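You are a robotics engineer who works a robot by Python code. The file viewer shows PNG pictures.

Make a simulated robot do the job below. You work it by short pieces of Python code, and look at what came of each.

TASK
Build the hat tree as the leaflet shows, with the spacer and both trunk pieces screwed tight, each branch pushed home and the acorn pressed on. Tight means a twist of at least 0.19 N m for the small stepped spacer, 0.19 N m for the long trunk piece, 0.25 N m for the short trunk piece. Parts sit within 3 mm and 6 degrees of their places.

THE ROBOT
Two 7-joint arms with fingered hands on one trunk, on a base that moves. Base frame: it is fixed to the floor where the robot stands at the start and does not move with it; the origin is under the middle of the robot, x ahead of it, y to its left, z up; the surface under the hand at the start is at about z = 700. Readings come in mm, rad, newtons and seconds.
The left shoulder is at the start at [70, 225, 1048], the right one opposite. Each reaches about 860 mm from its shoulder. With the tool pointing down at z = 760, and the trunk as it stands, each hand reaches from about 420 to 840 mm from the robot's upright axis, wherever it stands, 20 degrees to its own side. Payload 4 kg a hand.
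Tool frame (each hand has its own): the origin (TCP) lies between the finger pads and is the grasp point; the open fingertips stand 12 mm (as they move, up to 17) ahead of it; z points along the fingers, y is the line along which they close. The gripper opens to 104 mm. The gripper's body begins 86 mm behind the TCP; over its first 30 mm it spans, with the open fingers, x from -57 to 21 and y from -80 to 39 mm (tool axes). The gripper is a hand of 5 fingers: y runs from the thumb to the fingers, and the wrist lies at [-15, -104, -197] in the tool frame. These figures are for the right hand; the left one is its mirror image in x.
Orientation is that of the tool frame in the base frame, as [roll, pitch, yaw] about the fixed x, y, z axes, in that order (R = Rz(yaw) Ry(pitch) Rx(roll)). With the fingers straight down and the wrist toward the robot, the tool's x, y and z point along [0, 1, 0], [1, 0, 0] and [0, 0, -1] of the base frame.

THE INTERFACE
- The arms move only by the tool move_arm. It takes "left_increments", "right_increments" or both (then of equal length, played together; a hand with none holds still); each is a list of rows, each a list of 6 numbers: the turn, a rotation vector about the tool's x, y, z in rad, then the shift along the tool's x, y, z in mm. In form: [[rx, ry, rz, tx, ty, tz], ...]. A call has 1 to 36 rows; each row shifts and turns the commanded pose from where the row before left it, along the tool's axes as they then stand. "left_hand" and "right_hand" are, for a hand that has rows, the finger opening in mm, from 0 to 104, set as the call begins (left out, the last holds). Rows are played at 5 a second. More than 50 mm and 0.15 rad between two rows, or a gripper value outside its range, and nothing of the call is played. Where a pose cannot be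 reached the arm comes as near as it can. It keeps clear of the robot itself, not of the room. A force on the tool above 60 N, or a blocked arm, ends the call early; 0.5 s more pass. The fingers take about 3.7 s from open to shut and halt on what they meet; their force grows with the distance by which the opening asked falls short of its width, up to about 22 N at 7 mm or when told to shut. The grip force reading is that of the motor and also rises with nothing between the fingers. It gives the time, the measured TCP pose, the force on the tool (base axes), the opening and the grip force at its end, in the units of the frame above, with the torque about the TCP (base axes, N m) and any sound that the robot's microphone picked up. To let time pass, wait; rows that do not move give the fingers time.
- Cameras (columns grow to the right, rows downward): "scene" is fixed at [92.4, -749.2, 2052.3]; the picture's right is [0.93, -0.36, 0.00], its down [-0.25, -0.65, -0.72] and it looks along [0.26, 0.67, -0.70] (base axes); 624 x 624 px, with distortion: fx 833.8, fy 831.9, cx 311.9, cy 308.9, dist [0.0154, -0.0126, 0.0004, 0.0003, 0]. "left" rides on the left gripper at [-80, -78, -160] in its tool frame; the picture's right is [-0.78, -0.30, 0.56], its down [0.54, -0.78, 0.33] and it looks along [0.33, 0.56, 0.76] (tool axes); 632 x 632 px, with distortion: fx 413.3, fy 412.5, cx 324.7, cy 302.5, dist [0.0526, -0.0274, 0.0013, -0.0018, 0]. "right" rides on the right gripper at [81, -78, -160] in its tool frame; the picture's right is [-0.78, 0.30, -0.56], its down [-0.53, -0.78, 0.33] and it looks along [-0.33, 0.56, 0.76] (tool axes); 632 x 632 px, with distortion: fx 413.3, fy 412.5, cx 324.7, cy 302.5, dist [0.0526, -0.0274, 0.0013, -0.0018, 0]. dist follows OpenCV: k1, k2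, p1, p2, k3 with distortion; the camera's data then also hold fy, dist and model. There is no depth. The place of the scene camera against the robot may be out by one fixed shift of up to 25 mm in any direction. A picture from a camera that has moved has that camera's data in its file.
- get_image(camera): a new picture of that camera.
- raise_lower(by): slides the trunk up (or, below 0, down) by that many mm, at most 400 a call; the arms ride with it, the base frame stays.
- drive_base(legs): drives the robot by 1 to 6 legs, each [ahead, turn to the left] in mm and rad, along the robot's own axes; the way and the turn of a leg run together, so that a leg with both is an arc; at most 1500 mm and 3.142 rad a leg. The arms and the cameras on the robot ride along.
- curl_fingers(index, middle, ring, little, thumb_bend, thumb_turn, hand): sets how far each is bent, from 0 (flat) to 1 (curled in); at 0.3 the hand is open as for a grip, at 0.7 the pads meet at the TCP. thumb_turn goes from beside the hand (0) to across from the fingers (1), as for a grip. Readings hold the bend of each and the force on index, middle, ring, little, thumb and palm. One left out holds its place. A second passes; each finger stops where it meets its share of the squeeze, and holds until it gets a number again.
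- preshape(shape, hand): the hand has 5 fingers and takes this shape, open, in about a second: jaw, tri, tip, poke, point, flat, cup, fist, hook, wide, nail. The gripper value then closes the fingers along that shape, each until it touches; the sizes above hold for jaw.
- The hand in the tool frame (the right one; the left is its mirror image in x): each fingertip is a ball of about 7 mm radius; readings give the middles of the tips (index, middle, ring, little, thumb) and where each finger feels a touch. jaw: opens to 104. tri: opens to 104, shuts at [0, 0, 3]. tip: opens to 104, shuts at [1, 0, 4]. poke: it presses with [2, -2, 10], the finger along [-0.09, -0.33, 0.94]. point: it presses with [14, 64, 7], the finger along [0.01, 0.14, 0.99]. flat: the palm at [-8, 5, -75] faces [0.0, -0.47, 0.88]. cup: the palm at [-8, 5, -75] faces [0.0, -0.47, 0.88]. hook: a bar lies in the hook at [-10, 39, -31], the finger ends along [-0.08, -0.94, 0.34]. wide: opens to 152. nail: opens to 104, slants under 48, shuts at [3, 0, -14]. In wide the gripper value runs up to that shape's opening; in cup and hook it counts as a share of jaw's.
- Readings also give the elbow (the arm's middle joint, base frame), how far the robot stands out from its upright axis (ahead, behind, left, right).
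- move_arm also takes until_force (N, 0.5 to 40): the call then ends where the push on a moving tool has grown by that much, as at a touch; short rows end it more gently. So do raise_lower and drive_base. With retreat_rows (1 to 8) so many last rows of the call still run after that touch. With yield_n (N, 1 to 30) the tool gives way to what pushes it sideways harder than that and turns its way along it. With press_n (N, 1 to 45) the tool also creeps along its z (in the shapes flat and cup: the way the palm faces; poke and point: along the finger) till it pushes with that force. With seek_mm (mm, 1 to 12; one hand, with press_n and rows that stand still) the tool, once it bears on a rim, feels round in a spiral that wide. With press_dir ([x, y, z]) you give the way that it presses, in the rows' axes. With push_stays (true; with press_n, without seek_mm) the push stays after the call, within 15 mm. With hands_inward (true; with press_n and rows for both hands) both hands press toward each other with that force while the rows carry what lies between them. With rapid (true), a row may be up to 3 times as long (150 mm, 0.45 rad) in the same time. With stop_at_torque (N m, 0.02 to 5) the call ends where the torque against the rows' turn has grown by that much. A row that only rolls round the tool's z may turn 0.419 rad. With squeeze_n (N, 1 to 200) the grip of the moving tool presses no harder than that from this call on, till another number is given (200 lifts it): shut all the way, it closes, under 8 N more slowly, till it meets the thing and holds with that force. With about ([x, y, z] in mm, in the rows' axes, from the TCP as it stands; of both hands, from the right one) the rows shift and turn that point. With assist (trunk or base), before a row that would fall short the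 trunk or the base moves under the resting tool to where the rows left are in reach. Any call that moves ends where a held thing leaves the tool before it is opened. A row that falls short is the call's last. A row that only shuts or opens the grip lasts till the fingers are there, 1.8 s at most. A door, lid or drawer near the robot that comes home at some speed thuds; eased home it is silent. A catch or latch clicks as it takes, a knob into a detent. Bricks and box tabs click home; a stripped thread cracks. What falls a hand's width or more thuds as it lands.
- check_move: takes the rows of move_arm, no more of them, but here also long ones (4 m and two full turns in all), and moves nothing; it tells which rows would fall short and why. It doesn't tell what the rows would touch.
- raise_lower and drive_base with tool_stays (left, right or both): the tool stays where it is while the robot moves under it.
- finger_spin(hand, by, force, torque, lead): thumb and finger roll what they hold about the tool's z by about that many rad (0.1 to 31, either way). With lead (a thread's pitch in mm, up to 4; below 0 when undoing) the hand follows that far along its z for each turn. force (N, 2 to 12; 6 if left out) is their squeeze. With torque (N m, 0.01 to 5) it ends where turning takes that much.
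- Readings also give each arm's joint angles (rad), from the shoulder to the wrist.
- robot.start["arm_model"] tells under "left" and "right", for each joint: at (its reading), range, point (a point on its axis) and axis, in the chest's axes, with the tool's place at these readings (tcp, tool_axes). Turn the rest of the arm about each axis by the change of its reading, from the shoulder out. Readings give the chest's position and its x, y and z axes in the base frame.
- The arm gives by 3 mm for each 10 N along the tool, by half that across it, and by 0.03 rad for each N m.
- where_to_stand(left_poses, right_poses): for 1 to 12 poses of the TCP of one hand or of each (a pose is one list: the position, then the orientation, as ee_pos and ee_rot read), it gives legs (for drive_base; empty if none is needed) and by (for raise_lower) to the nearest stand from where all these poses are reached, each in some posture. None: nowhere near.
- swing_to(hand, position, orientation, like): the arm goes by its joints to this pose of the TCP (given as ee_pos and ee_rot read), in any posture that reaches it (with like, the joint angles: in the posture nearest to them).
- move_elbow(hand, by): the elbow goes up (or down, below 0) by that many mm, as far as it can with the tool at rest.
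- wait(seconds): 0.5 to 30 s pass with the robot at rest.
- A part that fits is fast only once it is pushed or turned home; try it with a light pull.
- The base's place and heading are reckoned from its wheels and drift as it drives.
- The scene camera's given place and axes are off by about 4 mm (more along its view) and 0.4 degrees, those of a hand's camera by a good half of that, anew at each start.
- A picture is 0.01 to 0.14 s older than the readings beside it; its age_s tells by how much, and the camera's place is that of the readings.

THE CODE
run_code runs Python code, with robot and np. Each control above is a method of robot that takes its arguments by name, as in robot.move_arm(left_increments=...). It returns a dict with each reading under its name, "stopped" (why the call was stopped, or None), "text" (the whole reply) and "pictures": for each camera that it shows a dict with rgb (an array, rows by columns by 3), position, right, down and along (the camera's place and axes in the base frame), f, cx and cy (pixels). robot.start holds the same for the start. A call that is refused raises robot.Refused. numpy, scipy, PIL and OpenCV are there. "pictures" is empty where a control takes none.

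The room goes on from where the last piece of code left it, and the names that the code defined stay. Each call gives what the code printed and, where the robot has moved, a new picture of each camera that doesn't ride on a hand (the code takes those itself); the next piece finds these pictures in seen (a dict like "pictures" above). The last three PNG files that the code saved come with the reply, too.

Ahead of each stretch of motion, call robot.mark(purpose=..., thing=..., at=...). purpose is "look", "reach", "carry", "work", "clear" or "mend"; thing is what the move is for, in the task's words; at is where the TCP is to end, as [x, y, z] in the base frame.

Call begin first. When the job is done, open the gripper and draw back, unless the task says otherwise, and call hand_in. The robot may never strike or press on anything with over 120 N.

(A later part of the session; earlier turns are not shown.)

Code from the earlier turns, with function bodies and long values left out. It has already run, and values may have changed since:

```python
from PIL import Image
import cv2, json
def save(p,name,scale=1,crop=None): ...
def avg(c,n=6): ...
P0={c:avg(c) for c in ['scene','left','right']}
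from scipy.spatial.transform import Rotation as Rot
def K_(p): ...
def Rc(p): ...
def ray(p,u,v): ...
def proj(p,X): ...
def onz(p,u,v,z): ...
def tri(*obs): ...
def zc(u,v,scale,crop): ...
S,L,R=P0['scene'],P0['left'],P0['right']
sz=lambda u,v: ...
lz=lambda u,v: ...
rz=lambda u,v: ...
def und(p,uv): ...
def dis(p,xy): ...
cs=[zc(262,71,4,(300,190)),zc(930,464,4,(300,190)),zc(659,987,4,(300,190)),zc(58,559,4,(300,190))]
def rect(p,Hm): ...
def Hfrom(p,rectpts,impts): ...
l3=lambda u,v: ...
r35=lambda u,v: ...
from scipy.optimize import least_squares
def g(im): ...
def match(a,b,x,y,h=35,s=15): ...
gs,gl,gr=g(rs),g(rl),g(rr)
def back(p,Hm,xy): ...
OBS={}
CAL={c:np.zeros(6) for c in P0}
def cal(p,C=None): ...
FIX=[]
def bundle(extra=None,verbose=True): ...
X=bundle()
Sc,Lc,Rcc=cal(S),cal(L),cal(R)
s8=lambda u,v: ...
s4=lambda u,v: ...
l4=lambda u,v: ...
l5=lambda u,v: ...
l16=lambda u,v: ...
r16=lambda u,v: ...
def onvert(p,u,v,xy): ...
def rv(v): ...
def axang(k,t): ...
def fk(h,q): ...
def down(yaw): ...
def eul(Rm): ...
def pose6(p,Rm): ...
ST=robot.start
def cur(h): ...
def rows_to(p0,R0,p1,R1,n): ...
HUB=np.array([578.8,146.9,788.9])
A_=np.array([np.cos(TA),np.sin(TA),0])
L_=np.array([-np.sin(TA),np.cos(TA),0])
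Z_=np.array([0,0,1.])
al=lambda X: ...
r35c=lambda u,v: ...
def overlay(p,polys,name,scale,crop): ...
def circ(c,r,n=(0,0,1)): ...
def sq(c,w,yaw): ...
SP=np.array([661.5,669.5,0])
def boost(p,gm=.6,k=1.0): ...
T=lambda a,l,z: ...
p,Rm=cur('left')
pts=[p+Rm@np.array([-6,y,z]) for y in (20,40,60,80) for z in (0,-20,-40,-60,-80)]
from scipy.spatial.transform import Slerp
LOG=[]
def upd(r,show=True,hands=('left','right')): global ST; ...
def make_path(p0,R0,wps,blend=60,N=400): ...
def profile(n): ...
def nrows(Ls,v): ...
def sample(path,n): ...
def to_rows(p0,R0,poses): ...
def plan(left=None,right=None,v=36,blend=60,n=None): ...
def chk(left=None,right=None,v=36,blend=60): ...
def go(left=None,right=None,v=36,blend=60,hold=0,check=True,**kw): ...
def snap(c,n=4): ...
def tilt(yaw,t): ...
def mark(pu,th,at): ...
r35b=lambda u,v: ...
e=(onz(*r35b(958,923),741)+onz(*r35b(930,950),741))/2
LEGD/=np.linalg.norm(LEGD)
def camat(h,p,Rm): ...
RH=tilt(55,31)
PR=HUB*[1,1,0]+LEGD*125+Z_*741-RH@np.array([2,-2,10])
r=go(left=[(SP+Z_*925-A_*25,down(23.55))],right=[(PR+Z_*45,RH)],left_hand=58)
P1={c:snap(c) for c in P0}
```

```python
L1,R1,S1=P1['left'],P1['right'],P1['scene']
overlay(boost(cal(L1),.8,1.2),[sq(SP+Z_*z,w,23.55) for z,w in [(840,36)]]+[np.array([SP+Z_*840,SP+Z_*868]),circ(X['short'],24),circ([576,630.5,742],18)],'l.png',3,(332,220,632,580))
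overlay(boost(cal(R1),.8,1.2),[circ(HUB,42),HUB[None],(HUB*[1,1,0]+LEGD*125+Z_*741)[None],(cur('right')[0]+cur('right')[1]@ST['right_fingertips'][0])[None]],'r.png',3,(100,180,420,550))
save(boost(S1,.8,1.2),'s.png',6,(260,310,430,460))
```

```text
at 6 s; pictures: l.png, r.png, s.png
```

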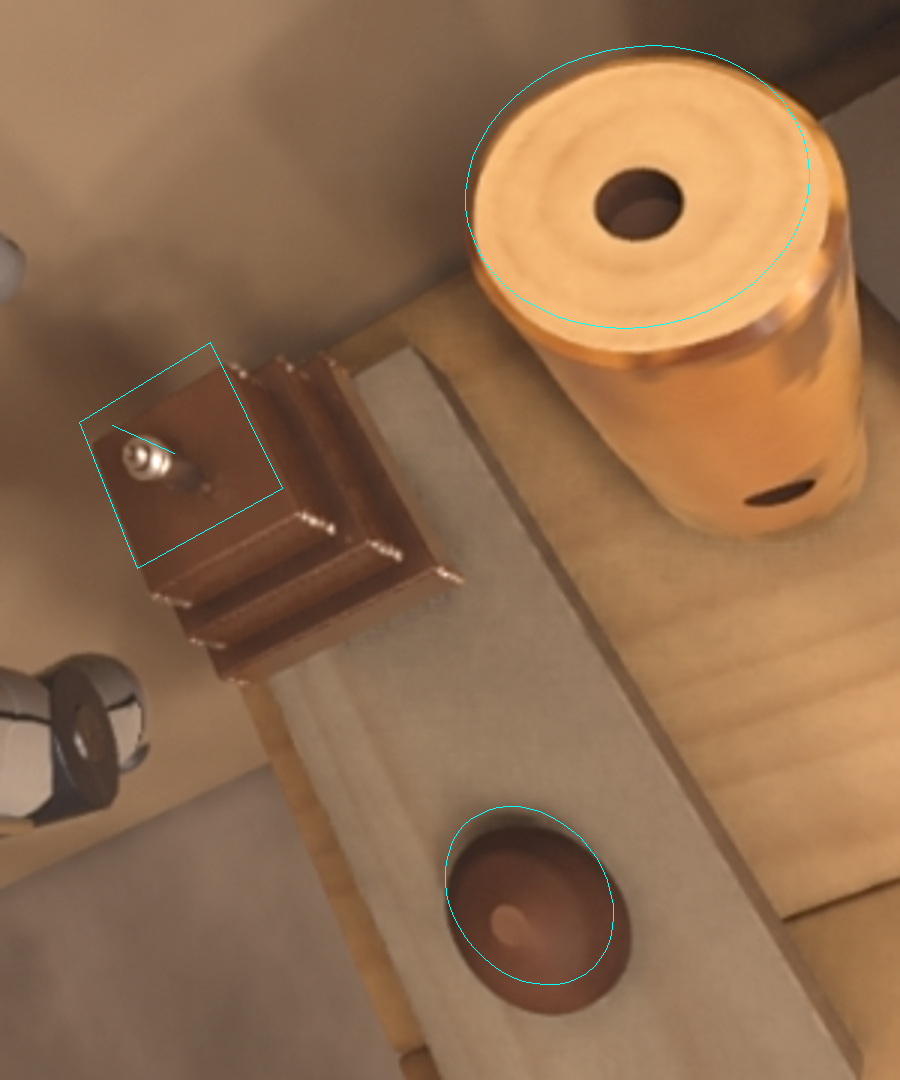

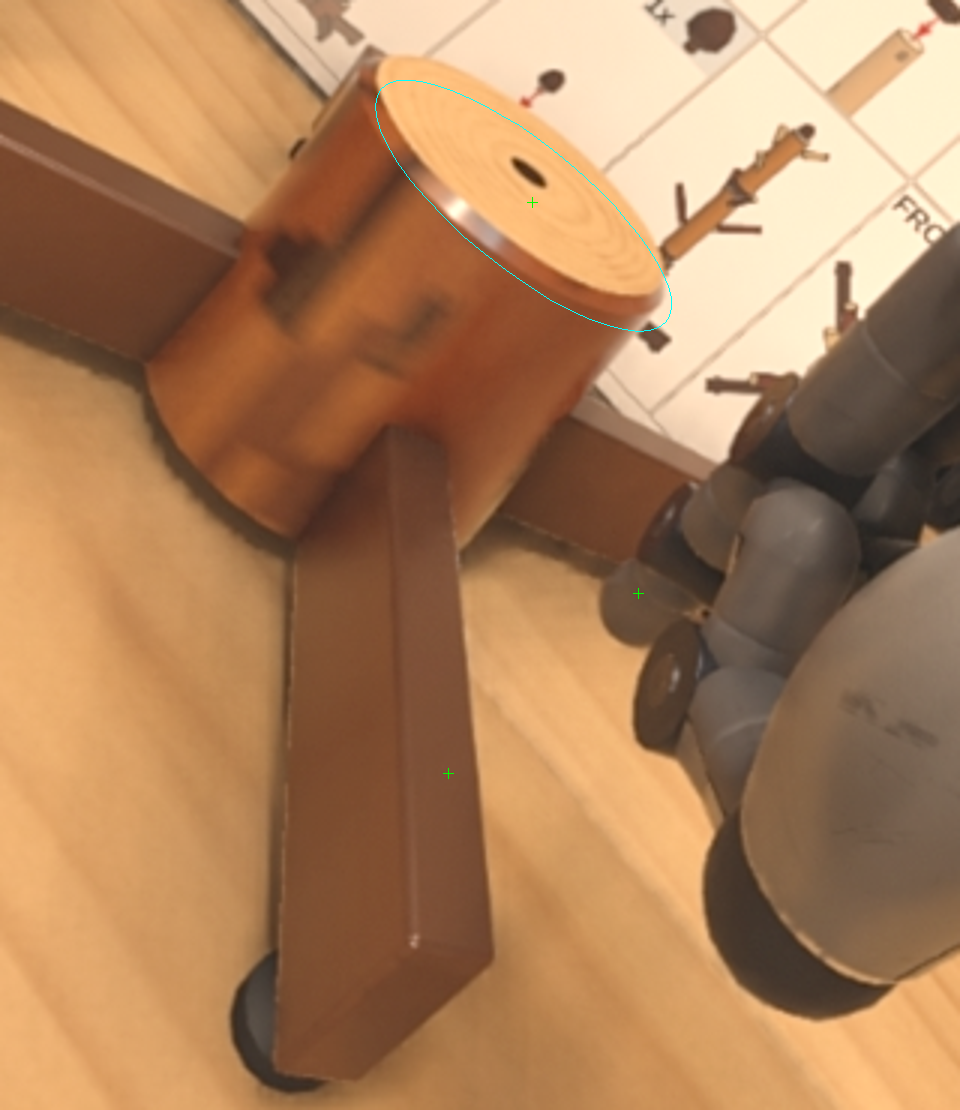

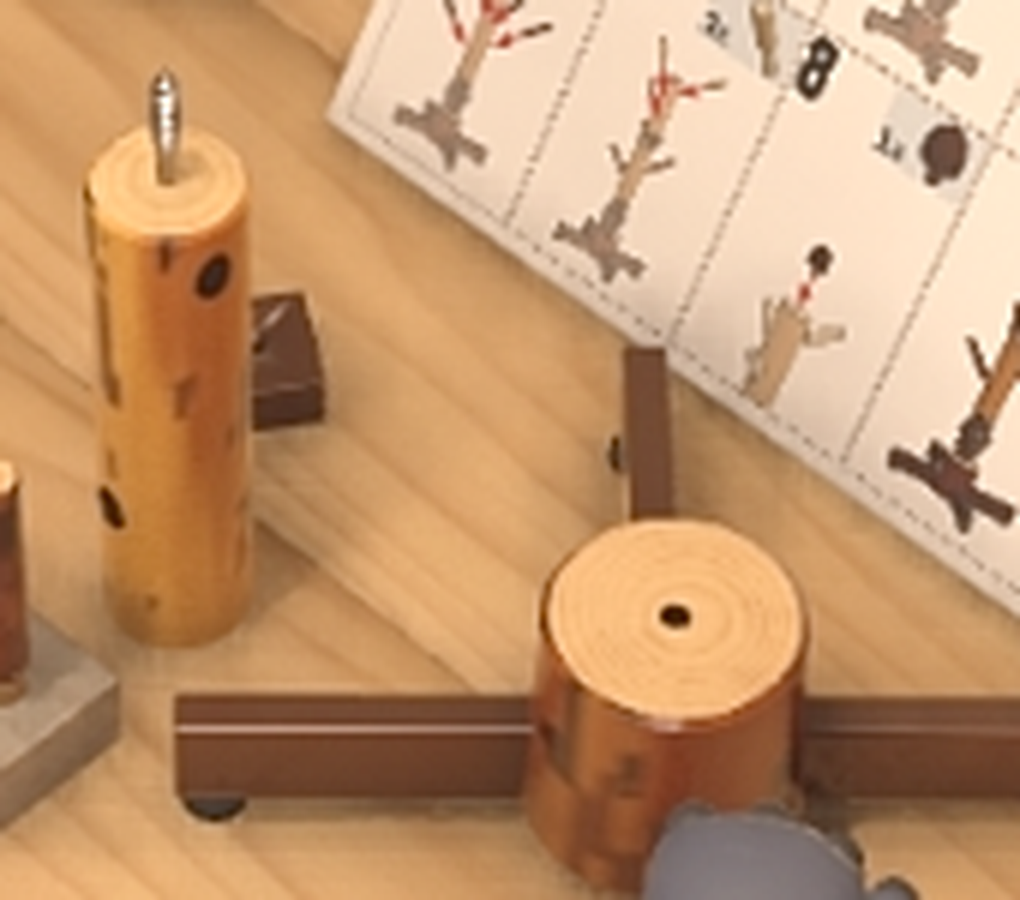

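```python
l1=lambda u,v:(L1,)+zc(u,v,3,(332,220)); r1=lambda u,v:(R1,)+zc(u,v,3,(100,180)); s1=lambda u,v:(S1,)+zc(u,v,6,(260,310))
OBS['base']=[s1(675,616),(R,*zc(652,445,3.5,(0,120))),r1(529,172)]
OBS['short'].append(l1(639,204))
OBS['spcorner']=[(S,*zc(467,214,8,(255,205))),l1(300,513)]
OBS['sptip']=[(S,*zc(466,87,8,(255,205))),l1(131,454)]
OBS['legend1']=[(R,*zc(930,950,3.5,(0,120))),r1(414,942)]
OBS['legend2']=[(R,*zc(958,923,3.5,(0,120))),r1(494,958)]
OBS['longtip']=[s1(164,68),(L,*zc(481,88,4,(400,50)))]
OBS['lfTL']=[(S,*cs[0]),(L,*l3(17,348)),(L1,*zc(958,70,1.6,(0,0)))]
def add_leaflet(p):
    ks=[k for k in OBS if k.startswith('lf') and '_' in k];xy=[tuple(map(int,k[2:].split('_'))) for k in ks]
    pc=cal(p);Xc=(np.array([X[k] for k in ks])-pc['position'])@Rc(pc).T
    if (Xc[:,2]<=0).any(): return 0
    Hm=cv2.findHomography(np.array(xy,float),Xc[:,:2]/Xc[:,2:])[0];gg=g(rect(p,Hm));n=0
    for k,(x,y) in zip(ks,xy):
        m=match(gs,gg,x,y,s=25)
        if m: OBS[k].append((p,*back(p,Hm,m)));n+=1
    return n
print(add_leaflet(R1))
X=bundle()
```

```text
12
{'scene': array([-1.573,  1.38 ,  9.367, -0.   , -0.006,  0.002]), 'left': array([ 2.47 ,  0.658, -0.981,  0.002, -0.004,  0.   ]), 'right': array([ 0.064,  1.961, -2.522, -0.001,  0.001,  0.005])} 10.14668097750833
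lf70_52 [724.5 508.8 949.3] [('s', [0.0, 0.1]), ('l', [-0.1, 0.0])]
lf250_55 [749.3 450.3 948.3] [('s', [0.0, 0.0]), ('l', [-0.0, -0.0])]
lf280_125 [742.4 435.7 926.6] [('s', [0.1, 0.0]), ('l', [0.0, 0.0]), ('r', [-0.0, -0.1])]
lf135_305 [692.6 469.7 871.2] [('s', [0.1, 0.0]), ('l', [0.0, 0.0]), ('r', [-0.0, -0.1])]
lf365_240 [735.6 399.9 891.1] [('s', [0.0, 0.0]), ('l', [-0.0, 0.1]), ('r', [0.1, -0.1])]
lf365_385 [712.  389.6 846.7] [('s', [0.0, -0.0]), ('l', [0.1, 0.1]), ('r', [0.0, -0.0])]
lf595_400 [741.7 314.  842.3] [('s', [-0.0, 0.0]), ('l', [0.0, 0.1]), ('r', [0.1, -0.0])]
lf52_500 [649.  482.6 811.3] [('s', [0.0, -0.0]), ('l', [0.1, 0.0])]
lf275_500 [680.6 410.4 811.4] [('s', [0.0, -0.0]), ('l', [0.2, 0.1]), ('r', [0.1, -0.1])]
lf505_505 [712.1 335.7 810. ] [('s', [-0.0, -0.1]), ('l', [0.1, 0.1]), ('r', [0.1, 0.1])]
lf665_505 [734.7 284.  810.1] [('s', [0.0, -0.1]), ('l', [-0.1, -0.1]), ('r', [-0.3, 0.3]), ('r', [0.3, 0.0])]
lf135_640 [638.1 445.7 768.2] [('s', [0.1, -0.1]), ('l', [0.2, 0.0]), ('r', [-0.1, -0.0])]
lf135_780 [615.4 435.8 724.9] [('s', [0.0, -0.1]), ('l', [0.1, 0.1]), ('r', [-0.0, -0.0])]
lf365_780 [647.7 361.2 725.2] [('s', [-0.0, -0.0]), ('l', [0.1, 0.0]), ('r', [0.0, 0.0])]
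lf593_730 [688. 291. 741.] [('s', [0.0, -0.1]), ('l', [0.1, 0.0]), ('r', [-0.0, 0.0])]
lf823_660 [731.6 221.9 762.7] [('s', [-0.0, -0.0]), ('l', [0.2, -0.1]), ('r', [-0.4, -0.0]), ('r', [0.3, 0.2])]
lf823_770 [713.9 214.  728.9] [('s', [0.1, 0.0]), ('l', [0.2, -0.1]), ('r', [-0.3, -0.1])]
lf1050_670 [761.1 147.4 761. ] [('s', [-0.0, 0.0]), ('r', [0.0, -0.1])]
lf1050_490 [790.1 160.1 816.4] [('s', [0.0, -0.0]), ('r', [-0.0, 0.1])]
lf1055_410 [803.8 164.2 841. ] [('s', [0.0, -0.1]), ('r', [-0.0, 0.1])]
lf1120_600 [782.3 130.  782.2] [('s', [-0.0, 0.1]), ('r', [0.0, -0.1])]
lf1120_750 [758.3 119.5 736.2] [('s', [0.0, -0.0]), ('r', [-0.0, 0.1])]
base [572.9 146.2 793.9] [('s', [-0.2, 0.0]), ('r', [0.2, -0.3]), ('r', [0.0, 0.2])]
short [682.8 568.8 878.2] [('s', [0.1, -0.0]), ('l', [-0.1, -0.0]), ('l', [0.0, 0.1])]
b1 [268.6 496.4 838.3] [('s', [0.2, 0.0]), ('l', [-0.0, 0.2])]
b2 [287.2 453.8 797.7] [('s', [0.2, -0.0]), ('l', [0.0, 0.2])]
b3 [305.1 412.  838.4] [('s', [-0.2, 0.0]), ('l', [-0.0, -0.1])]
b4 [323.2 369.4 838.8] [('s', [-0.1, 0.0]), ('l', [-0.0, -0.1])]
b5 [341.7 327.6 798.6] [('s', [-0.2, 0.1]), ('l', [-0.1, -0.3])]
spcorner [644.8 637.6 845.9] [('s', [-0.1, 0.0]), ('l', [0.0, -0.1])]
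sptip [652.9 660.  873. ] [('s', [-0.2, 0.0]), ('l', [0.1, -0.2])]
legend1 [507.2   0.3 745.4] [('r', [-0.3, 0.1]), ('r', [0.1, 0.0])]
legend2 [519.3  -5.  745.9] [('r', [0.3, -0.1]), ('r', [-0.1, -0.0])]
longtip [454.1 285.8 953.5] [('s', [0.0, -0.0]), ('l', [0.0, 0.0])]
lfTL [724.  536.6 963.6] [('s', [0.1, 0.2]), ('l', [-0.5, 0.1]), ('l', [0.0, 0.0])]
at 6 s; pictures: none, as the robot has not moved
```

```python
def stpose(st,h): return np.array(st[h+'_ee_pos'],float),Rot.from_euler('xyz',st[h+'_ee_rot']).as_matrix()
for c in P0: P0[c]['st']={k:v for k,v in robot.start.items() if k not in('pictures','text','arm_model')}
def tips(st,h):
    p,Rm=stpose(st,h);return p+np.array(st[h+'_fingertips'])@Rm.T
def tipcirc(pc,h): return [circ(t,7,t-pc['position']) for t in tips(pc['st'],h)]
def tile(ims,name,cols=2):
    w=max(i.width for i in ims);h=max(i.height for i in ims);o=Image.new('RGB',(w*cols,h*((len(ims)+cols-1)//cols)))
    for k,i in enumerate(ims): o.paste(i,(k%cols*w,k//cols*h))
    o.save(name)
ims=[]
for p,h,cr in [(L,'left',(230,230,420,560)),(L1,'left',(230,230,420,560)),(R,'right',(230,230,420,560))]:
    pc=boost(cal(p),.7,1.2);ims.append(overlay(pc,tipcirc(pc,h),None,3,cr))
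tile(ims,'l.png',3)
pc=boost(cal(S1),.7,1.2);overlay(pc,tipcirc(pc,'left'),'s.png',10,(270,150,350,230))
```

```text
at 6 s; pictures: l.png, s.png
```

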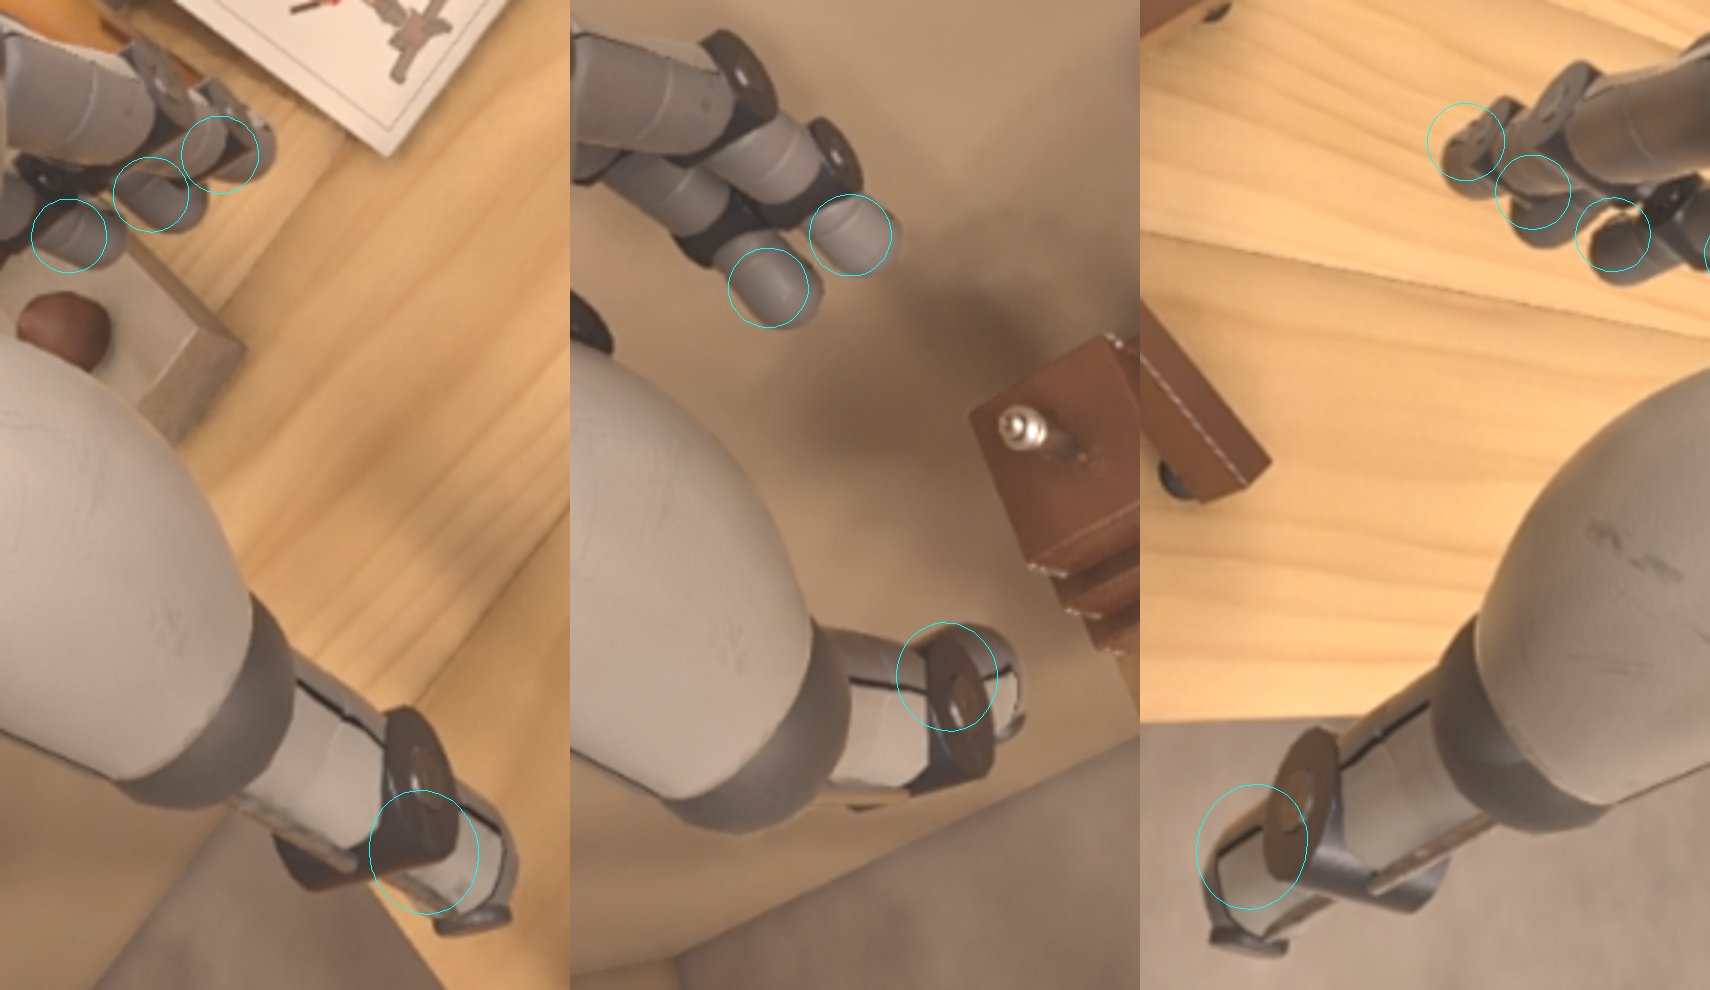

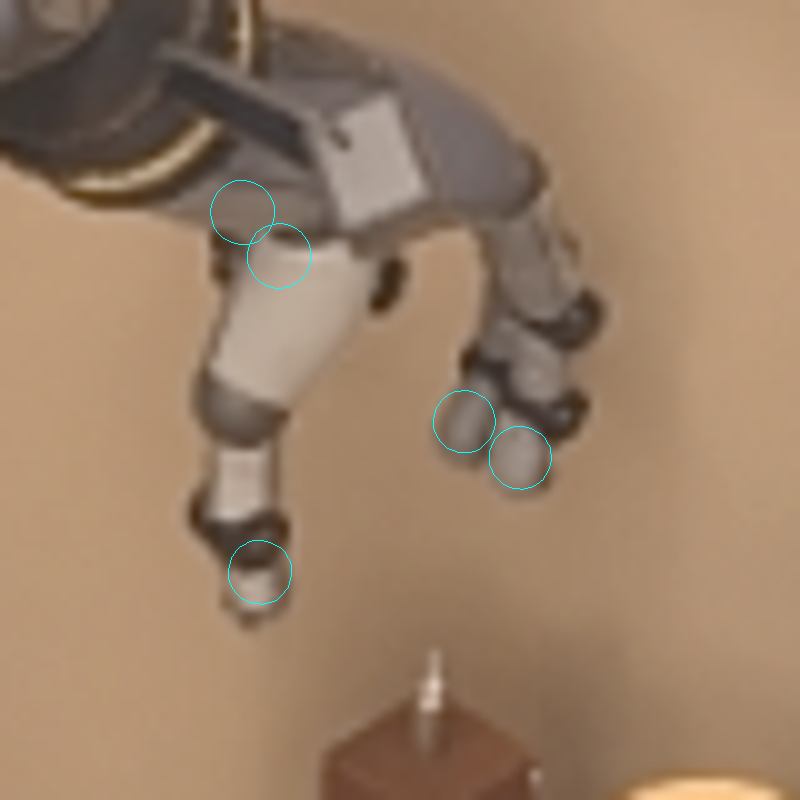

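```python
SP=np.array([653.5,662.0,0]);HUB=X['base'].copy()
mark('reach','small stepped spacer',SP+Z_*841)
r=go(left=[(SP+Z_*893,down(23.55)),(SP+Z_*841,down(23.55))],v=20,blend=20)
P2={c:snap(c) for c in ['left','scene']}
pc=boost(cal(P2['left']),.7,1.2);a=overlay(pc,tipcirc(pc,'left')+[sq(SP+Z_*846,36,23.55)],None,3,(200,230,500,530))
pc=boost(cal(P2['scene']),.7,1.2);b=overlay(pc,tipcirc(pc,'left'),None,10,(270,180,360,270))
tile([a,b],'l.png')
```

```text
7 rows: every row is in reach
t 7.5 stopped: None {"left joints allow a turn about the tool's z of": [0.175, -0.873]}
  left [652.2 662.5 843.2] z [ 0.006 -0.002 -1.   ] yaw 23.6 F [0.3, 0.2, -0.4] T [0.02, 0.0, -0.01] op 57.7 ff [0.0, 0.1, 0.0, 0.0, 0.0, 0.0]
at 8 s; pictures: scene, l.png
```

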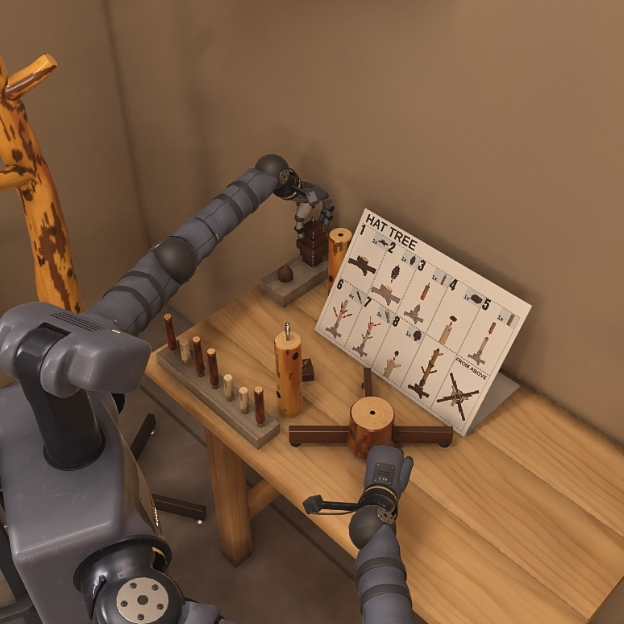

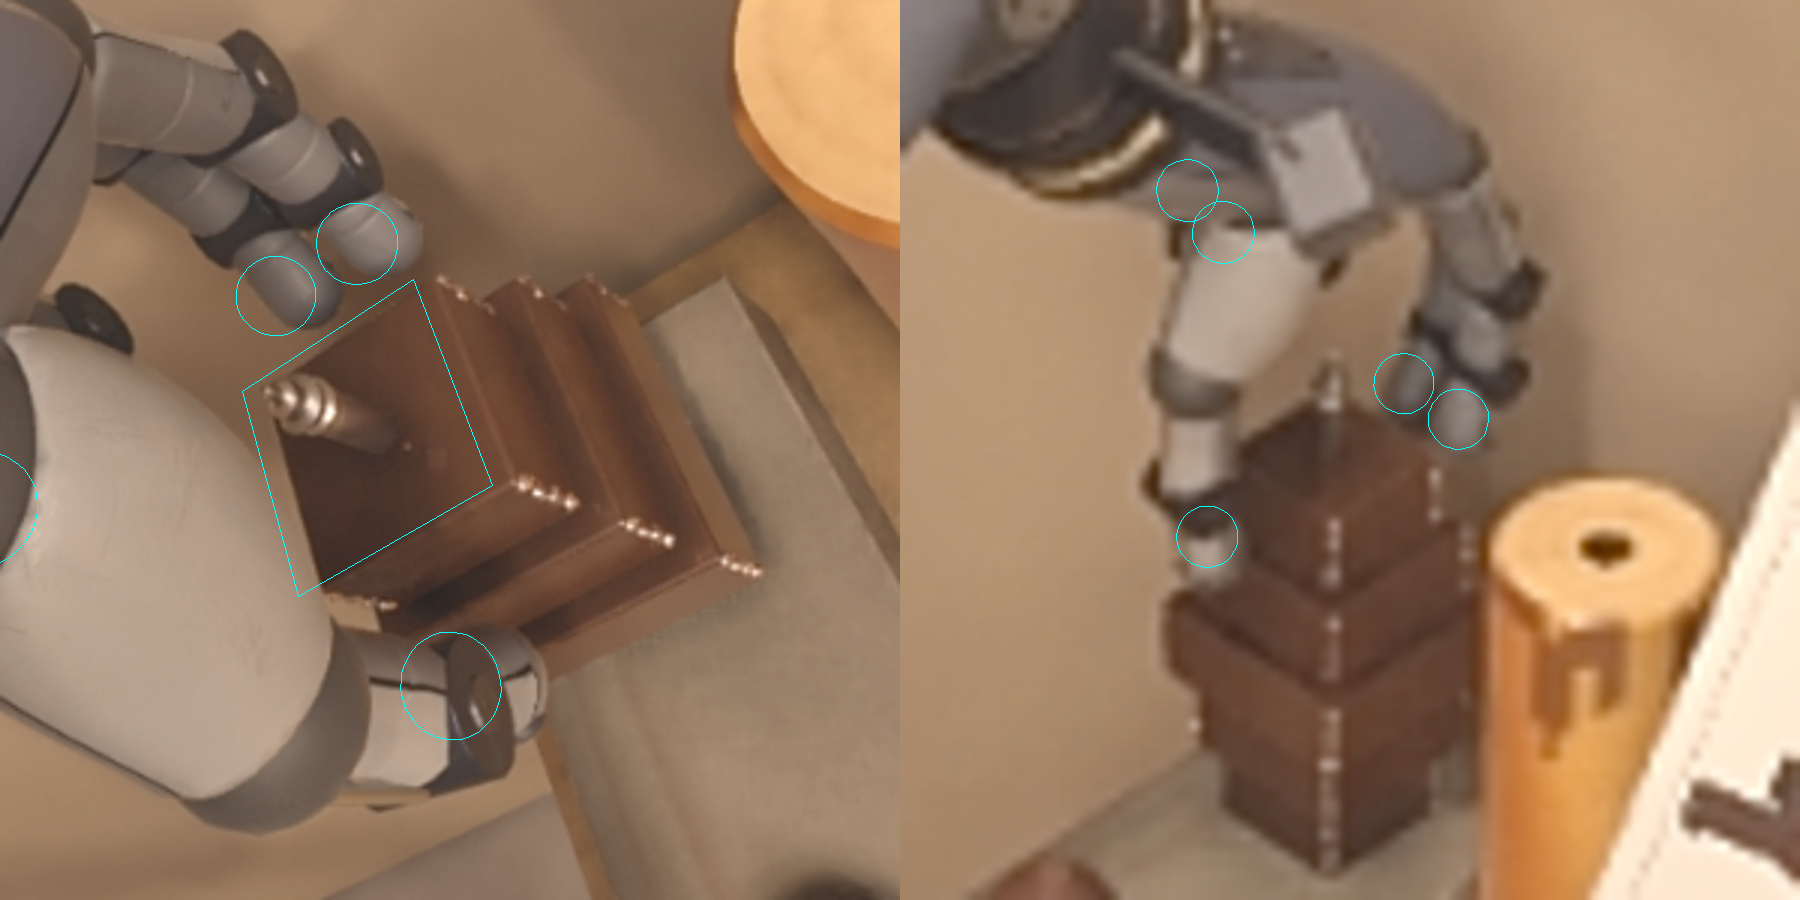

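```python
for p,h in [(L,'left'),(L1,'left'),(P2['left'],'left'),(R,'right'),(R1,'right')]:
    t,Rm=stpose(p['st'],h);print(h,t,Rm.T@(p['position']-t),(Rm.T@Rc(p).T).T.ravel(),p['st'][h+'_fingertips'][0],p['st'][h+'_fingertips'][4])
r=robot.get_image(camera='left');print(r['text'][:1500])
for l in LOG: 
    print(l['left_ee_pos'],l['right_ee_pos'],l['right_ee_rot'],l['right_fingertips'][0],l['right_joint angles'],l['chest position'])
    print('  fk',[fk(h,l[h+'_joint angles'])[0]+l['chest position'] for h in ('left','right')])
```

```text
left [368. 433. 960.] [ -81.502  -77.341 -159.427] [-0.777 -0.296  0.555  0.534 -0.778  0.332  0.333  0.555  0.762] [-5.8, 57.6, 3.3] [-0.1, -58.7, 2.3]
left [640.3 659.6 923.7] [ -79.836  -78.155 -159.219] [-0.776 -0.295  0.558  0.535 -0.777  0.333  0.335  0.557  0.76 ] [-8.9, 35.6, 4.1] [0.4, -37.0, 2.9]
left [652.2 662.5 843.2] [ -82.681  -77.812 -159.13 ] [-0.776 -0.296  0.558  0.535 -0.777  0.332  0.335  0.556  0.761] [-8.9, 35.6, 4.1] [0.4, -37.0, 2.9]
right [435.8  67.8 982.7] [  80.374  -77.678 -158.474] [-0.775  0.294 -0.559 -0.535 -0.777  0.333 -0.336  0.557  0.759] [6.5, 57.8, 2.4] [0.0, -59.7, 1.3]
right [533.2  26.7 794. ] [  80.903  -78.183 -158.882] [-0.776  0.298 -0.556 -0.535 -0.777  0.332 -0.333  0.555  0.762] [3.1, 0.3, 2.9] [5.6, -3.7, -41.5]
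taken
[367.9, 432.9, 960.0] [435.8, 67.8, 982.8] [-3.141, -0.001, 1.571] [6.5, 57.8, 2.4] [1.984, 0.15, -1.525, 1.908, -1.784, 1.655, -1.4] [0.2, 0.3, 1047.2]
  fk [array([367.83 , 432.358, 959.302]), array([435.131,  68.631, 980.219])]
[367.9, 433.0, 960.0] [435.7, 67.8, 982.8] [-3.141, -0.001, 1.571] [0.8, 5.8, 5.2] [1.984, 0.15, -1.525, 1.908, -1.784, 1.656, -1.398] [0.2, 0.3, 1047.2]
  fk [array([367.83 , 432.358, 959.302]), array([435.197,  68.485, 980.243])]
[640.3, 659.6, 923.7] [533.2, 26.7, 794.0] [2.598, 0.003, 2.531] [3.1, 0.3, 2.9] [1.309, 0.696, -1.698, 1.92, -2.852, 0.346, -2.07] [0.2, 0.2, 1047.6]
  fk [array([639.1  , 659.15 , 922.064]), array([533.05 ,  26.548, 793.09 ])]
[652.2, 662.5, 843.2] [533.1, 27.0, 794.0] [2.602, 0.003, 2.532] [3.1, 0.3, 2.9] [1.311, 0.695, -1.7, 1.92, -2.852, 0.347, -2.068] [0.4, 0.2, 1047.6]
  fk [array([652.595, 662.889, 842.085]), array([533.173,  26.77 , 793.046])]
at 8 s; pictures: none, as the robot has not moved
```

```python
def orth(M): U,_,V=np.linalg.svd(M);return U@V
MNT={'left':(np.array([-80.6,-78,-159.4]),orth(np.array([[-.776,-.296,.557],[.535,-.777,.332],[.334,.556,.761]]))),
     'right':(np.array([80.6,-78,-159.4]),orth(np.array([[-.776,.296,-.557],[-.535,-.777,.332],[-.334,.556,.761]])))}
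def campose(p,c):
    if p['cam']=='scene': o,M=np.array(p['position']),orth(Rc(p))
    else:
        if '_pose' not in p: p['_pose']=stpose(p['st'],p['cam'])
        t,Rm=p['_pose'];o=t+Rm@MNT[p['cam']][0];M=MNT[p['cam']][1]@Rm.T
    return o+M.T@c[:3],rv(c[3:])@M
def cal(p,C=None,adj=True):
    q=dict(p);o,M=campose(p,(C or CAL)[p['cam']]+(p.get('adj',0) if adj else 0));q['position']=o;q['right'],q['down'],q['along']=M;return q
def pr_(p,o,M,X):
    Xc=(X-o)@M.T;x=Xc[:,0]/Xc[:,2];y=Xc[:,1]/Xc[:,2];k1,k2,p1,p2,_=p['dist'];r2=x*x+y*y;d=1+k1*r2+k2*r2*r2
    return np.c_[p['f']*(x*d+2*p1*x*y+p2*(r2+2*x*x))+p['cx'],p['fy']*(y*d+p1*(r2+2*y*y)+2*p2*x*y)+p['cy']]
from scipy.sparse import lil_matrix
def bundle(extra=None,show=None):
    global X
    names=list(OBS);X0=[tri(*[(cal(p),u,v) for p,u,v in OBS[n]])[0] for n in names];cams=['scene','left','right'];pics={}
    for i,n in enumerate(names):
        for p,u,v in OBS[n]: e=pics.setdefault(id(p),[p,[],[]]);e[1].append(i);e[2].append((u,v))
    pics=list(pics.values());npz=len(pics)
    def f(x):
        C={c:x[6*i:6*i+6] for i,c in enumerate(cams)};D=x[18:18+6*npz].reshape(-1,6);Xx=x[18+6*npz:].reshape(-1,3);r=[]
        for (p,ix,uv),d in zip(pics,D):
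            sc=p['cam']=='scene';o,M=campose(p,C[p['cam']]+d*(not sc))
            r.append(((pr_(p,o,M,Xx[ix])-uv)/(.25 if sc else .5)).ravel());r.append(d/[.4,.4,.4,.0012,.0012,.0012])
        for p,u,v,Xf,s in FIX: r.append((pr_(p,*campose(p,C[p['cam']]),Xf[None])[0]-(u,v))/s)
        r+=[C['scene'][:3]/14,C['scene'][3:]/.005]
        for c in cams[1:]: r+=[C[c][:3]/1.8,C[c][3:]/.0035]
        if extra: r.append(np.array(extra(dict(zip(names,Xx)))))
        return np.concatenate(r)
    x0=np.r_[np.concatenate([CAL[c] for c in cams]),np.zeros(6*npz),np.ravel(X0)]
    s=least_squares(f,x0,x_scale='jac',loss='soft_l1',f_scale=2,max_nfev=25)
    for i,c in enumerate(cams): CAL[c]=s.x[6*i:6*i+6]
    for (p,_,_),d in zip(pics,s.x[18:18+6*npz].reshape(-1,6)): p['adj']=d
    X=dict(zip(names,s.x[18+6*npz:].reshape(-1,3)));sd=np.sqrt(np.diag(np.linalg.inv(s.jac.T@s.jac)))
    print({c:(CAL[c]*[1,1,1,1e3,1e3,1e3]).round(1) for c in cams},round(s.cost,1),'sd',sd[6:9],sd[12:15])
    for n in (show or [n for n in names if not n.startswith('lf')]):
        print(n,X[n].round(1),[(p['cam'][0],(proj(cal(p),X[n])-(u,v)).round(1).tolist()) for p,u,v in OBS[n]])
    return X
l2=lambda u,v:(P2['left'],)+zc(u,v,3,(200,230))
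OBS['spcorner'].append(l2(514,480));OBS['sptip'].append(l2(268,391))
OBS['spc2']=[l1(230,366),l2(436,276)];OBS['spc3']=[l1(154,597),l2(320,592)];OBS['spc4']=[l1(441,569),l2(719,559)];OBS['rackc']=[l1(413,347),l2(725,277)]
X=bundle()
c=(X['spc2']+X['spc3'])/2;print(c,np.linalg.norm(X['spc2']-X['spcorner']),cur('left')[1].T@(c-cur('left')[0]))
```

```text
{'scene': array([-2.7,  2.7, 14.9, -2.8, -7.1,  0.3]), 'left': array([ 0.3, -0.7, -0.5,  2.5, -3.7, -1.5]), 'right': array([-0.9, -0.5, -0.6, -2.3,  1.6,  2.5])} 11.7 sd [1.205 1.293 1.257] [1.454 1.213 1.23 ]
base [573.5 149.3 795.5] [('s', [-0.0, -0.0]), ('r', [0.2, -0.1]), ('r', [-0.1, 0.0])]
short [683.  569.5 881.4] [('s', [0.1, 0.0]), ('l', [-0.0, -0.3]), ('l', [-0.1, 0.2])]
b1 [270.3 498.8 840.6] [('s', [0.2, 0.0]), ('l', [-0.0, 0.1])]
b2 [288.8 456.4 800.1] [('s', [0.2, -0.0]), ('l', [0.0, 0.2])]
b3 [306.6 414.5 840.6] [('s', [-0.2, 0.0]), ('l', [-0.0, -0.2])]
b4 [324.6 372.  840.9] [('s', [-0.1, 0.0]), ('l', [-0.0, -0.1])]
b5 [343.  330.4 800.8] [('s', [-0.2, 0.1]), ('l', [-0.1, -0.3])]
spcorner [645.  637.5 850.1] [('s', [-0.1, 0.0]), ('l', [0.1, 0.4]), ('l', [-0.0, -0.4])]
sptip [653.1 659.1 878. ] [('s', [-0.1, -0.1]), ('l', [-0.1, -0.1]), ('l', [0.2, 0.1])]
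legend1 [508.9   4.  745.3] [('r', [-0.4, 0.2]), ('r', [0.2, 0.0])]
legend2 [521.1  -1.2 745.9] [('r', [0.3, -0.1]), ('r', [-0.2, -0.0])]
longtip [454.9 288.2 955.2] [('s', [0.0, -0.0]), ('l', [0.0, 0.0])]
spc2 [675.5 649.1 852.8] [('l', [0.1, -0.3]), ('l', [-0.1, 0.2])]
spc3 [630.4 667.5 852.6] [('l', [-0.0, -0.2]), ('l', [0.0, 0.1])]
spc4 [638.3 621.3 815.7] [('l', [0.0, 0.5]), ('l', [-0.0, -0.3])]
rackc [708.8 640.5 743.3] [('l', [0.2, -0.3]), ('l', [-0.1, 0.2])]
[652.968 658.284 852.704] 32.75355956930573 [-4.21  -0.938 -9.492]
at 8 s; pictures: none, as the robot has not moved
```

```python
Z6=[0.]*6
r=upd(robot.move_arm(left_increments=[[0,0,0,-3.2,-0.5,0]]+[Z6]*7,left_hand=0),hands=['left'])
print({k:r[k] for k in r if k.startswith('left_') and ('finger' in k or 'touch' in k or 'grip' in k)})
P3={c:snap(c) for c in ['left']}
pc=boost(cal(P3['left']),.7,1.2);a=overlay(pc,tipcirc(pc,'left'),'l.png',3,(200,230,500,530))
```

```text
t 9.6 stopped: None {'left_mean force': [0.53, 0.18, 0.19], 'left_touch': [[-8.7, 17.0, 3.9], [9.2, 17.2, 3.0], None, None, [-0.4, -19.2, 3.4]], 'right_mean force': [0.12, 0.05, -0.1], "left joints allow a turn about the tool's z of": [0.175, -0.873]}
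  left [653.  658.3 842. ] z [ 0.008 -0.001 -1.   ] yaw 23.6 F [0.1, 0.1, 0.3] T [0.02, -0.05, 0.0] op 28.5 ff [11.4, 10.1, 0.0, 0.1, 20.6, 0.0]
{'left_grip_force': 22.0, 'left_finger forces': [11.4, 10.1, 0.0, 0.1, 20.6, 0.0], 'left_fingertips': [[-8.7, 22.2, 3.8], [9.0, 21.7, 3.0], [23.7, -6.6, -62.0], [36.5, -6.9, -67.5], [0.2, -23.4, 3.9]], 'left_touch': [[-8.7, 17.0, 3.9], [9.2, 17.2, 3.0], None, None, [-0.4, -19.2, 3.4]]}
at 10 s; pictures: scene, l.png
```

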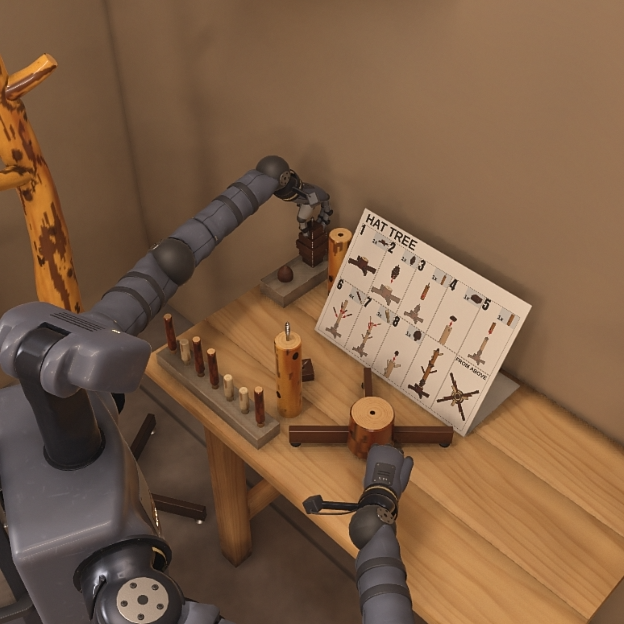

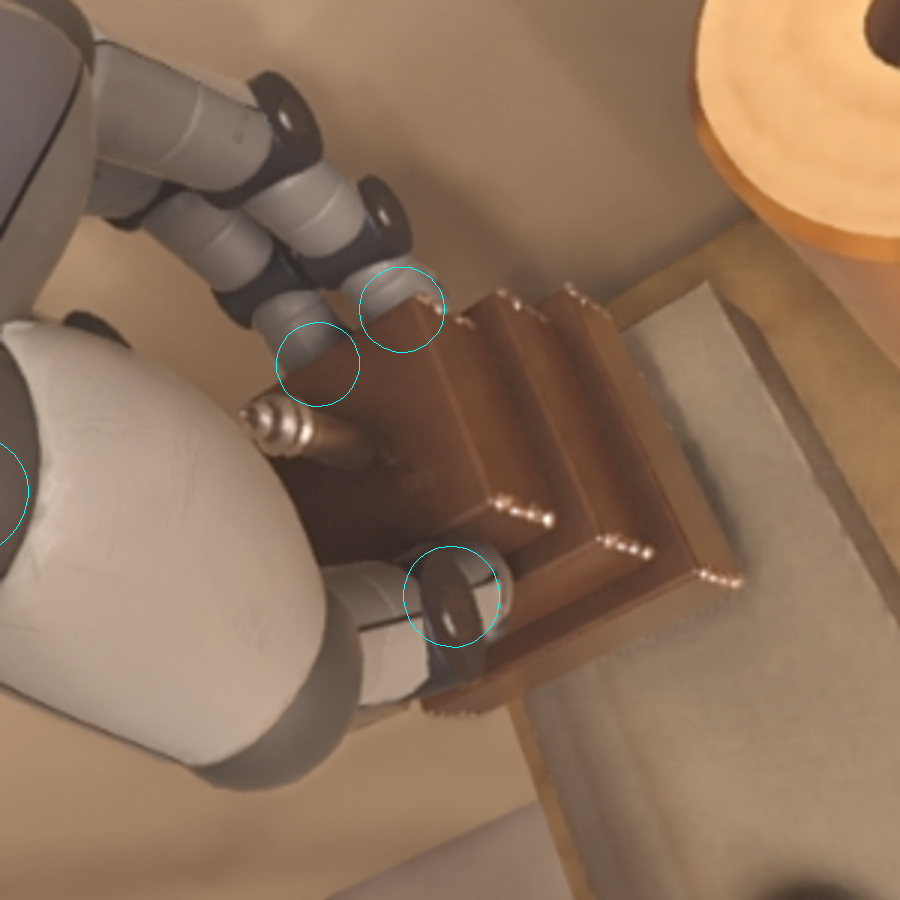

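```python
HUB=X['base'].copy();HX=HUB*[1,1,0]
e=(X['legend1']+X['legend2'])/2;LEGD=(e-HUB)*[1,1,0];LEGD/=np.linalg.norm(LEGD)
PR=HX+LEGD*125+Z_*(745.6+7)-RH@np.array([3.1,0.3,2.9])
p,Rm=cur('left');RG=down(23.55).T@Rm   # grip tilt
mark('carry','small stepped spacer',HX+Z_*945)
r=go(left=[(p+Z_*45,Rm)],v=12)
assert not r['stopped']
r=go(left=[(p+Z_*100,Rm),(T(690,325,965),down(23.55)@RG),(T(665,80,970),down(45)@RG),(HX+Z_*950,down(68.55)@RG)],right=[(PR+Z_*7,RH)],blend=80)
P4={c:snap(c) for c in P0}
save(P4['left'],'l.png',1.6);save(P4['right'],'r.png',1.6)
```

```text
5 rows: every row is in reach
t 11.8 stopped: None {'left_touch': [[-8.3, 16.7, 4.8], [8.7, 17.9, 4.5], None, None, [0.2, -19.4, 3.2]], "left joints allow a turn about the tool's z of": [0.175, -0.873]}
  left [652.6 658.1 888.7] z [ 0.006 -0.002 -1.   ] yaw 23.6 F [0.4, 0.0, -4.2] T [-0.01, -0.04, 0.03] op 27.6 ff [10.9, 9.7, 0.0, 0.0, 20.6, 0.0]
22 rows: every row is in reach
t 16.7 stopped: None {'left_touch': [[-10.1, 16.8, 4.2], [8.2, 16.9, 4.4], None, None, [-0.9, -18.8, 2.3]], "left joints allow a turn about the tool's z of": [3.84, -1.222], "right joints allow a turn about the tool's z of": [0.349, -1.571]}
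  left [573.1 148.9 949.5] z [-0.001  0.002 -1.   ] yaw 68.7 F [-0.1, 0.4, -4.8] T [-0.02, 0.0, 0.0] op 28.5 ff [10.9, 10.1, 0.0, 0.0, 20.9, 0.0]
  right [528.8  28.6 763.7] z [ 0.295  0.421 -0.858] yaw 55.1 F [-0.2, -0.2, -0.2] T [0.01, 0.03, 0.01] op 0.2 ff [0.0, 0.0, 0.0, 0.0, 0.0, 0.0]
at 17 s; pictures: scene, l.png, r.png
```

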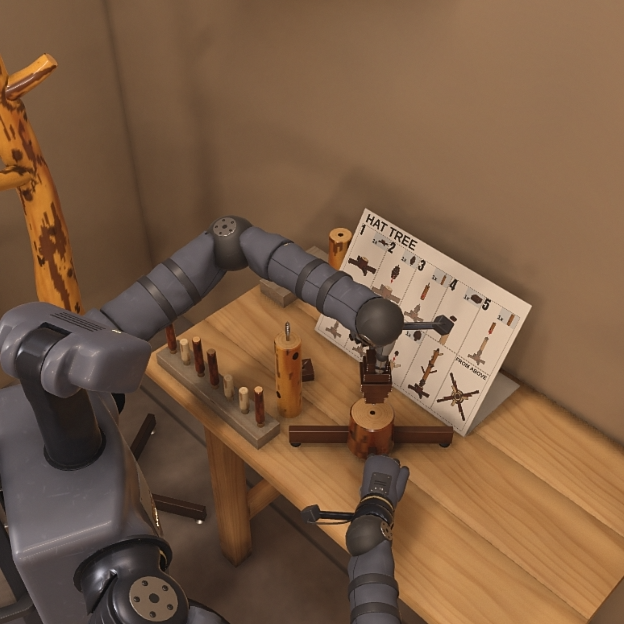

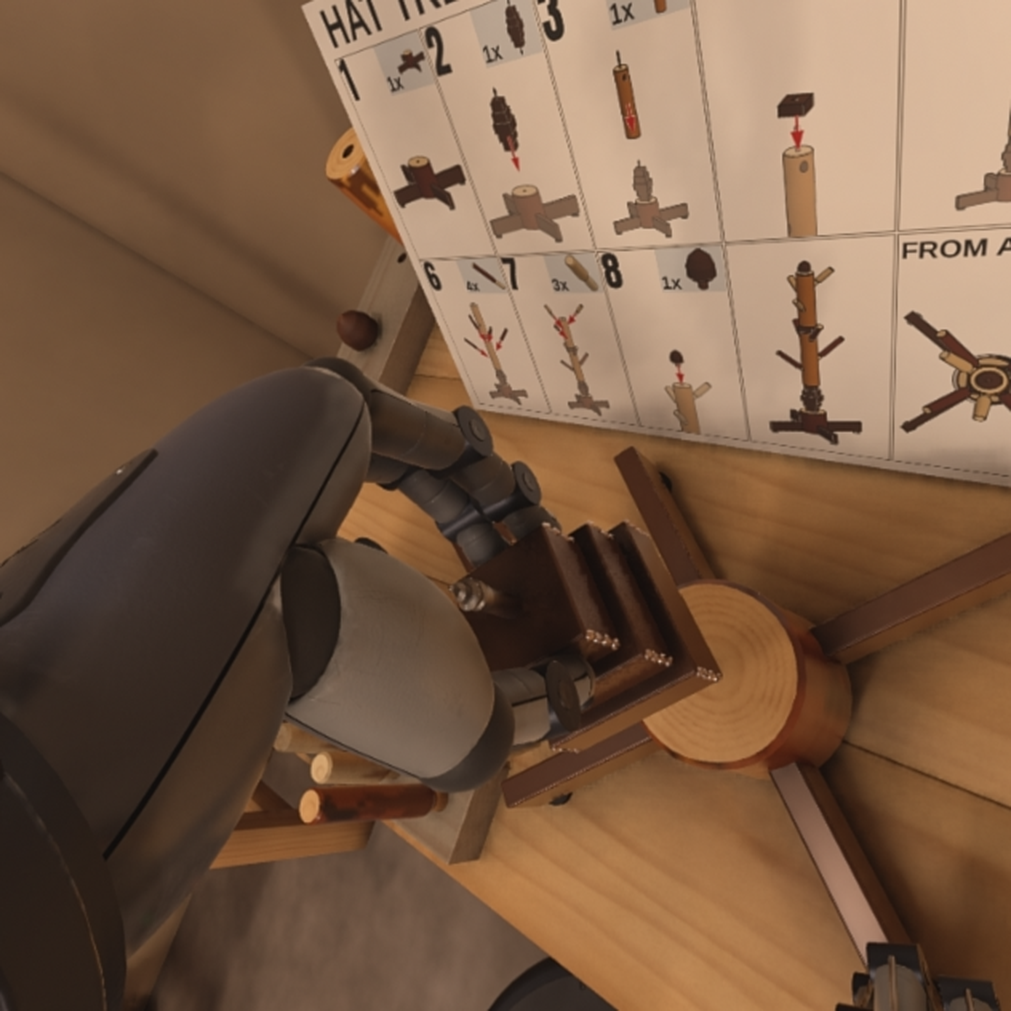

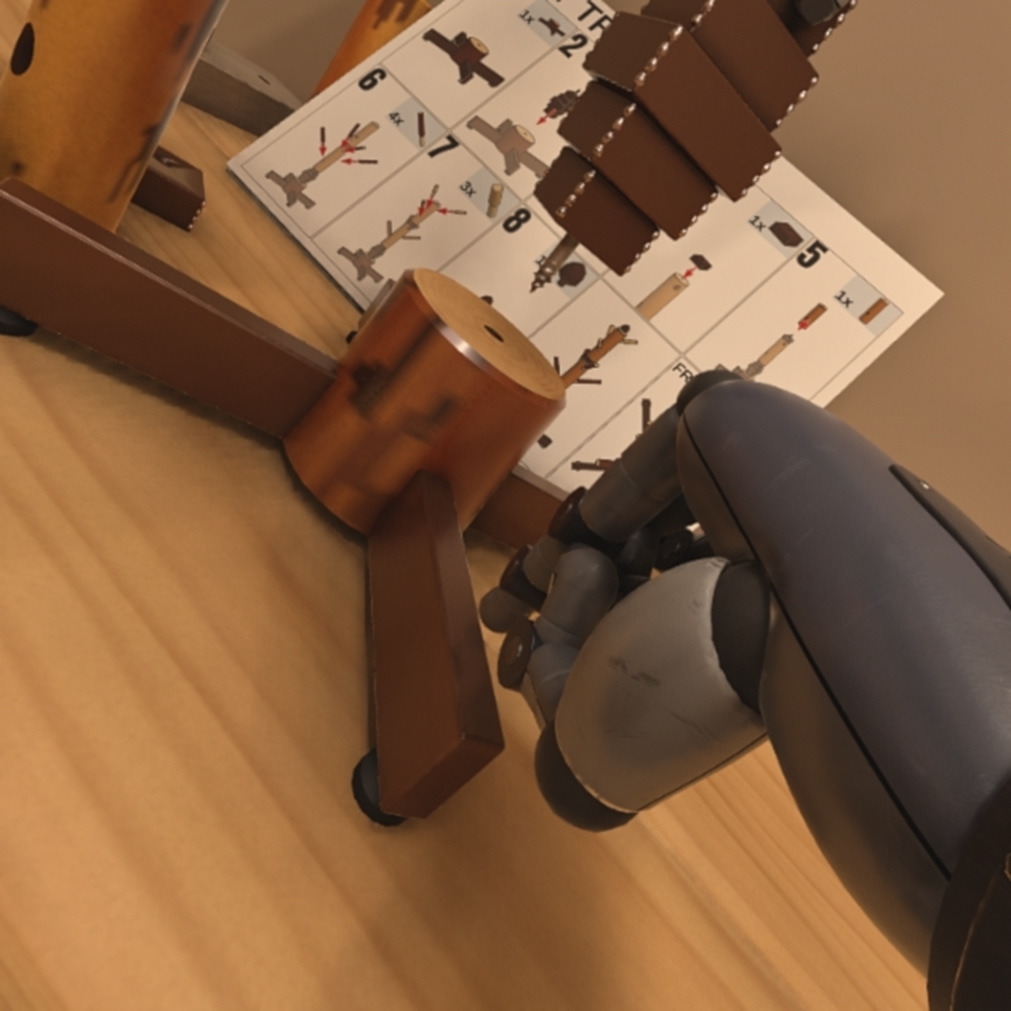

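```python
L4,R4,S4=P4['left'],P4['right'],P4['scene']
print(add_leaflet(L4),add_leaflet(R4))
X=bundle(show=['base','short','legend1','legend2','longtip'])
HUB=X['base'].copy();HX=HUB*[1,1,0]
ax=[np.array([HUB,HUB+Z_*140])]+[(HUB+Z_*z)[None] for z in (0,20,50)]
a=overlay(boost(cal(R4),.7,1.1),ax,None,6,(270,90,430,250))
b=overlay(boost(cal(S4),.7,1.2),ax,None,10,(330,340,420,436))
tile([a,b],'r.png')
overlay(boost(cal(L4),.7,1.1),[circ(HUB,40)],'l.png',4,(270,290,550,520))
save(boost(L4,.8,1.1),'l2.png',3,(240,20,632,300))
```

```text
13 7
{'scene': array([-3.6,  2.2, 15.7, -2.1, -7.4, -0. ]), 'left': array([ 0.8, -0.1, -0.4,  2.2, -4.6, -1.3]), 'right': array([-1.2, -0.5, -0.5, -1.8,  1.2,  2.8])} 14.0 sd [1.023 0.989 1.198] [1.316 1.144 1.185]
base [572.9 149.1 795.2] [('s', [-0.0, -0.0]), ('r', [0.2, -0.1]), ('r', [-0.1, 0.0])]
short [682.5 569.1 880.8] [('s', [0.1, 0.0]), ('l', [-0.0, -0.4]), ('l', [-0.1, 0.3])]
legend1 [508.3   4.  745.4] [('r', [-0.3, 0.2]), ('r', [0.1, 0.0])]
legend2 [520.5  -1.3 746. ] [('r', [0.3, -0.1]), ('r', [-0.2, -0.0])]
longtip [454.4 288.  954.7] [('s', [0.0, -0.0]), ('l', [0.0, 0.0])]
at 17 s; pictures: r.png, l.png, l2.png
```

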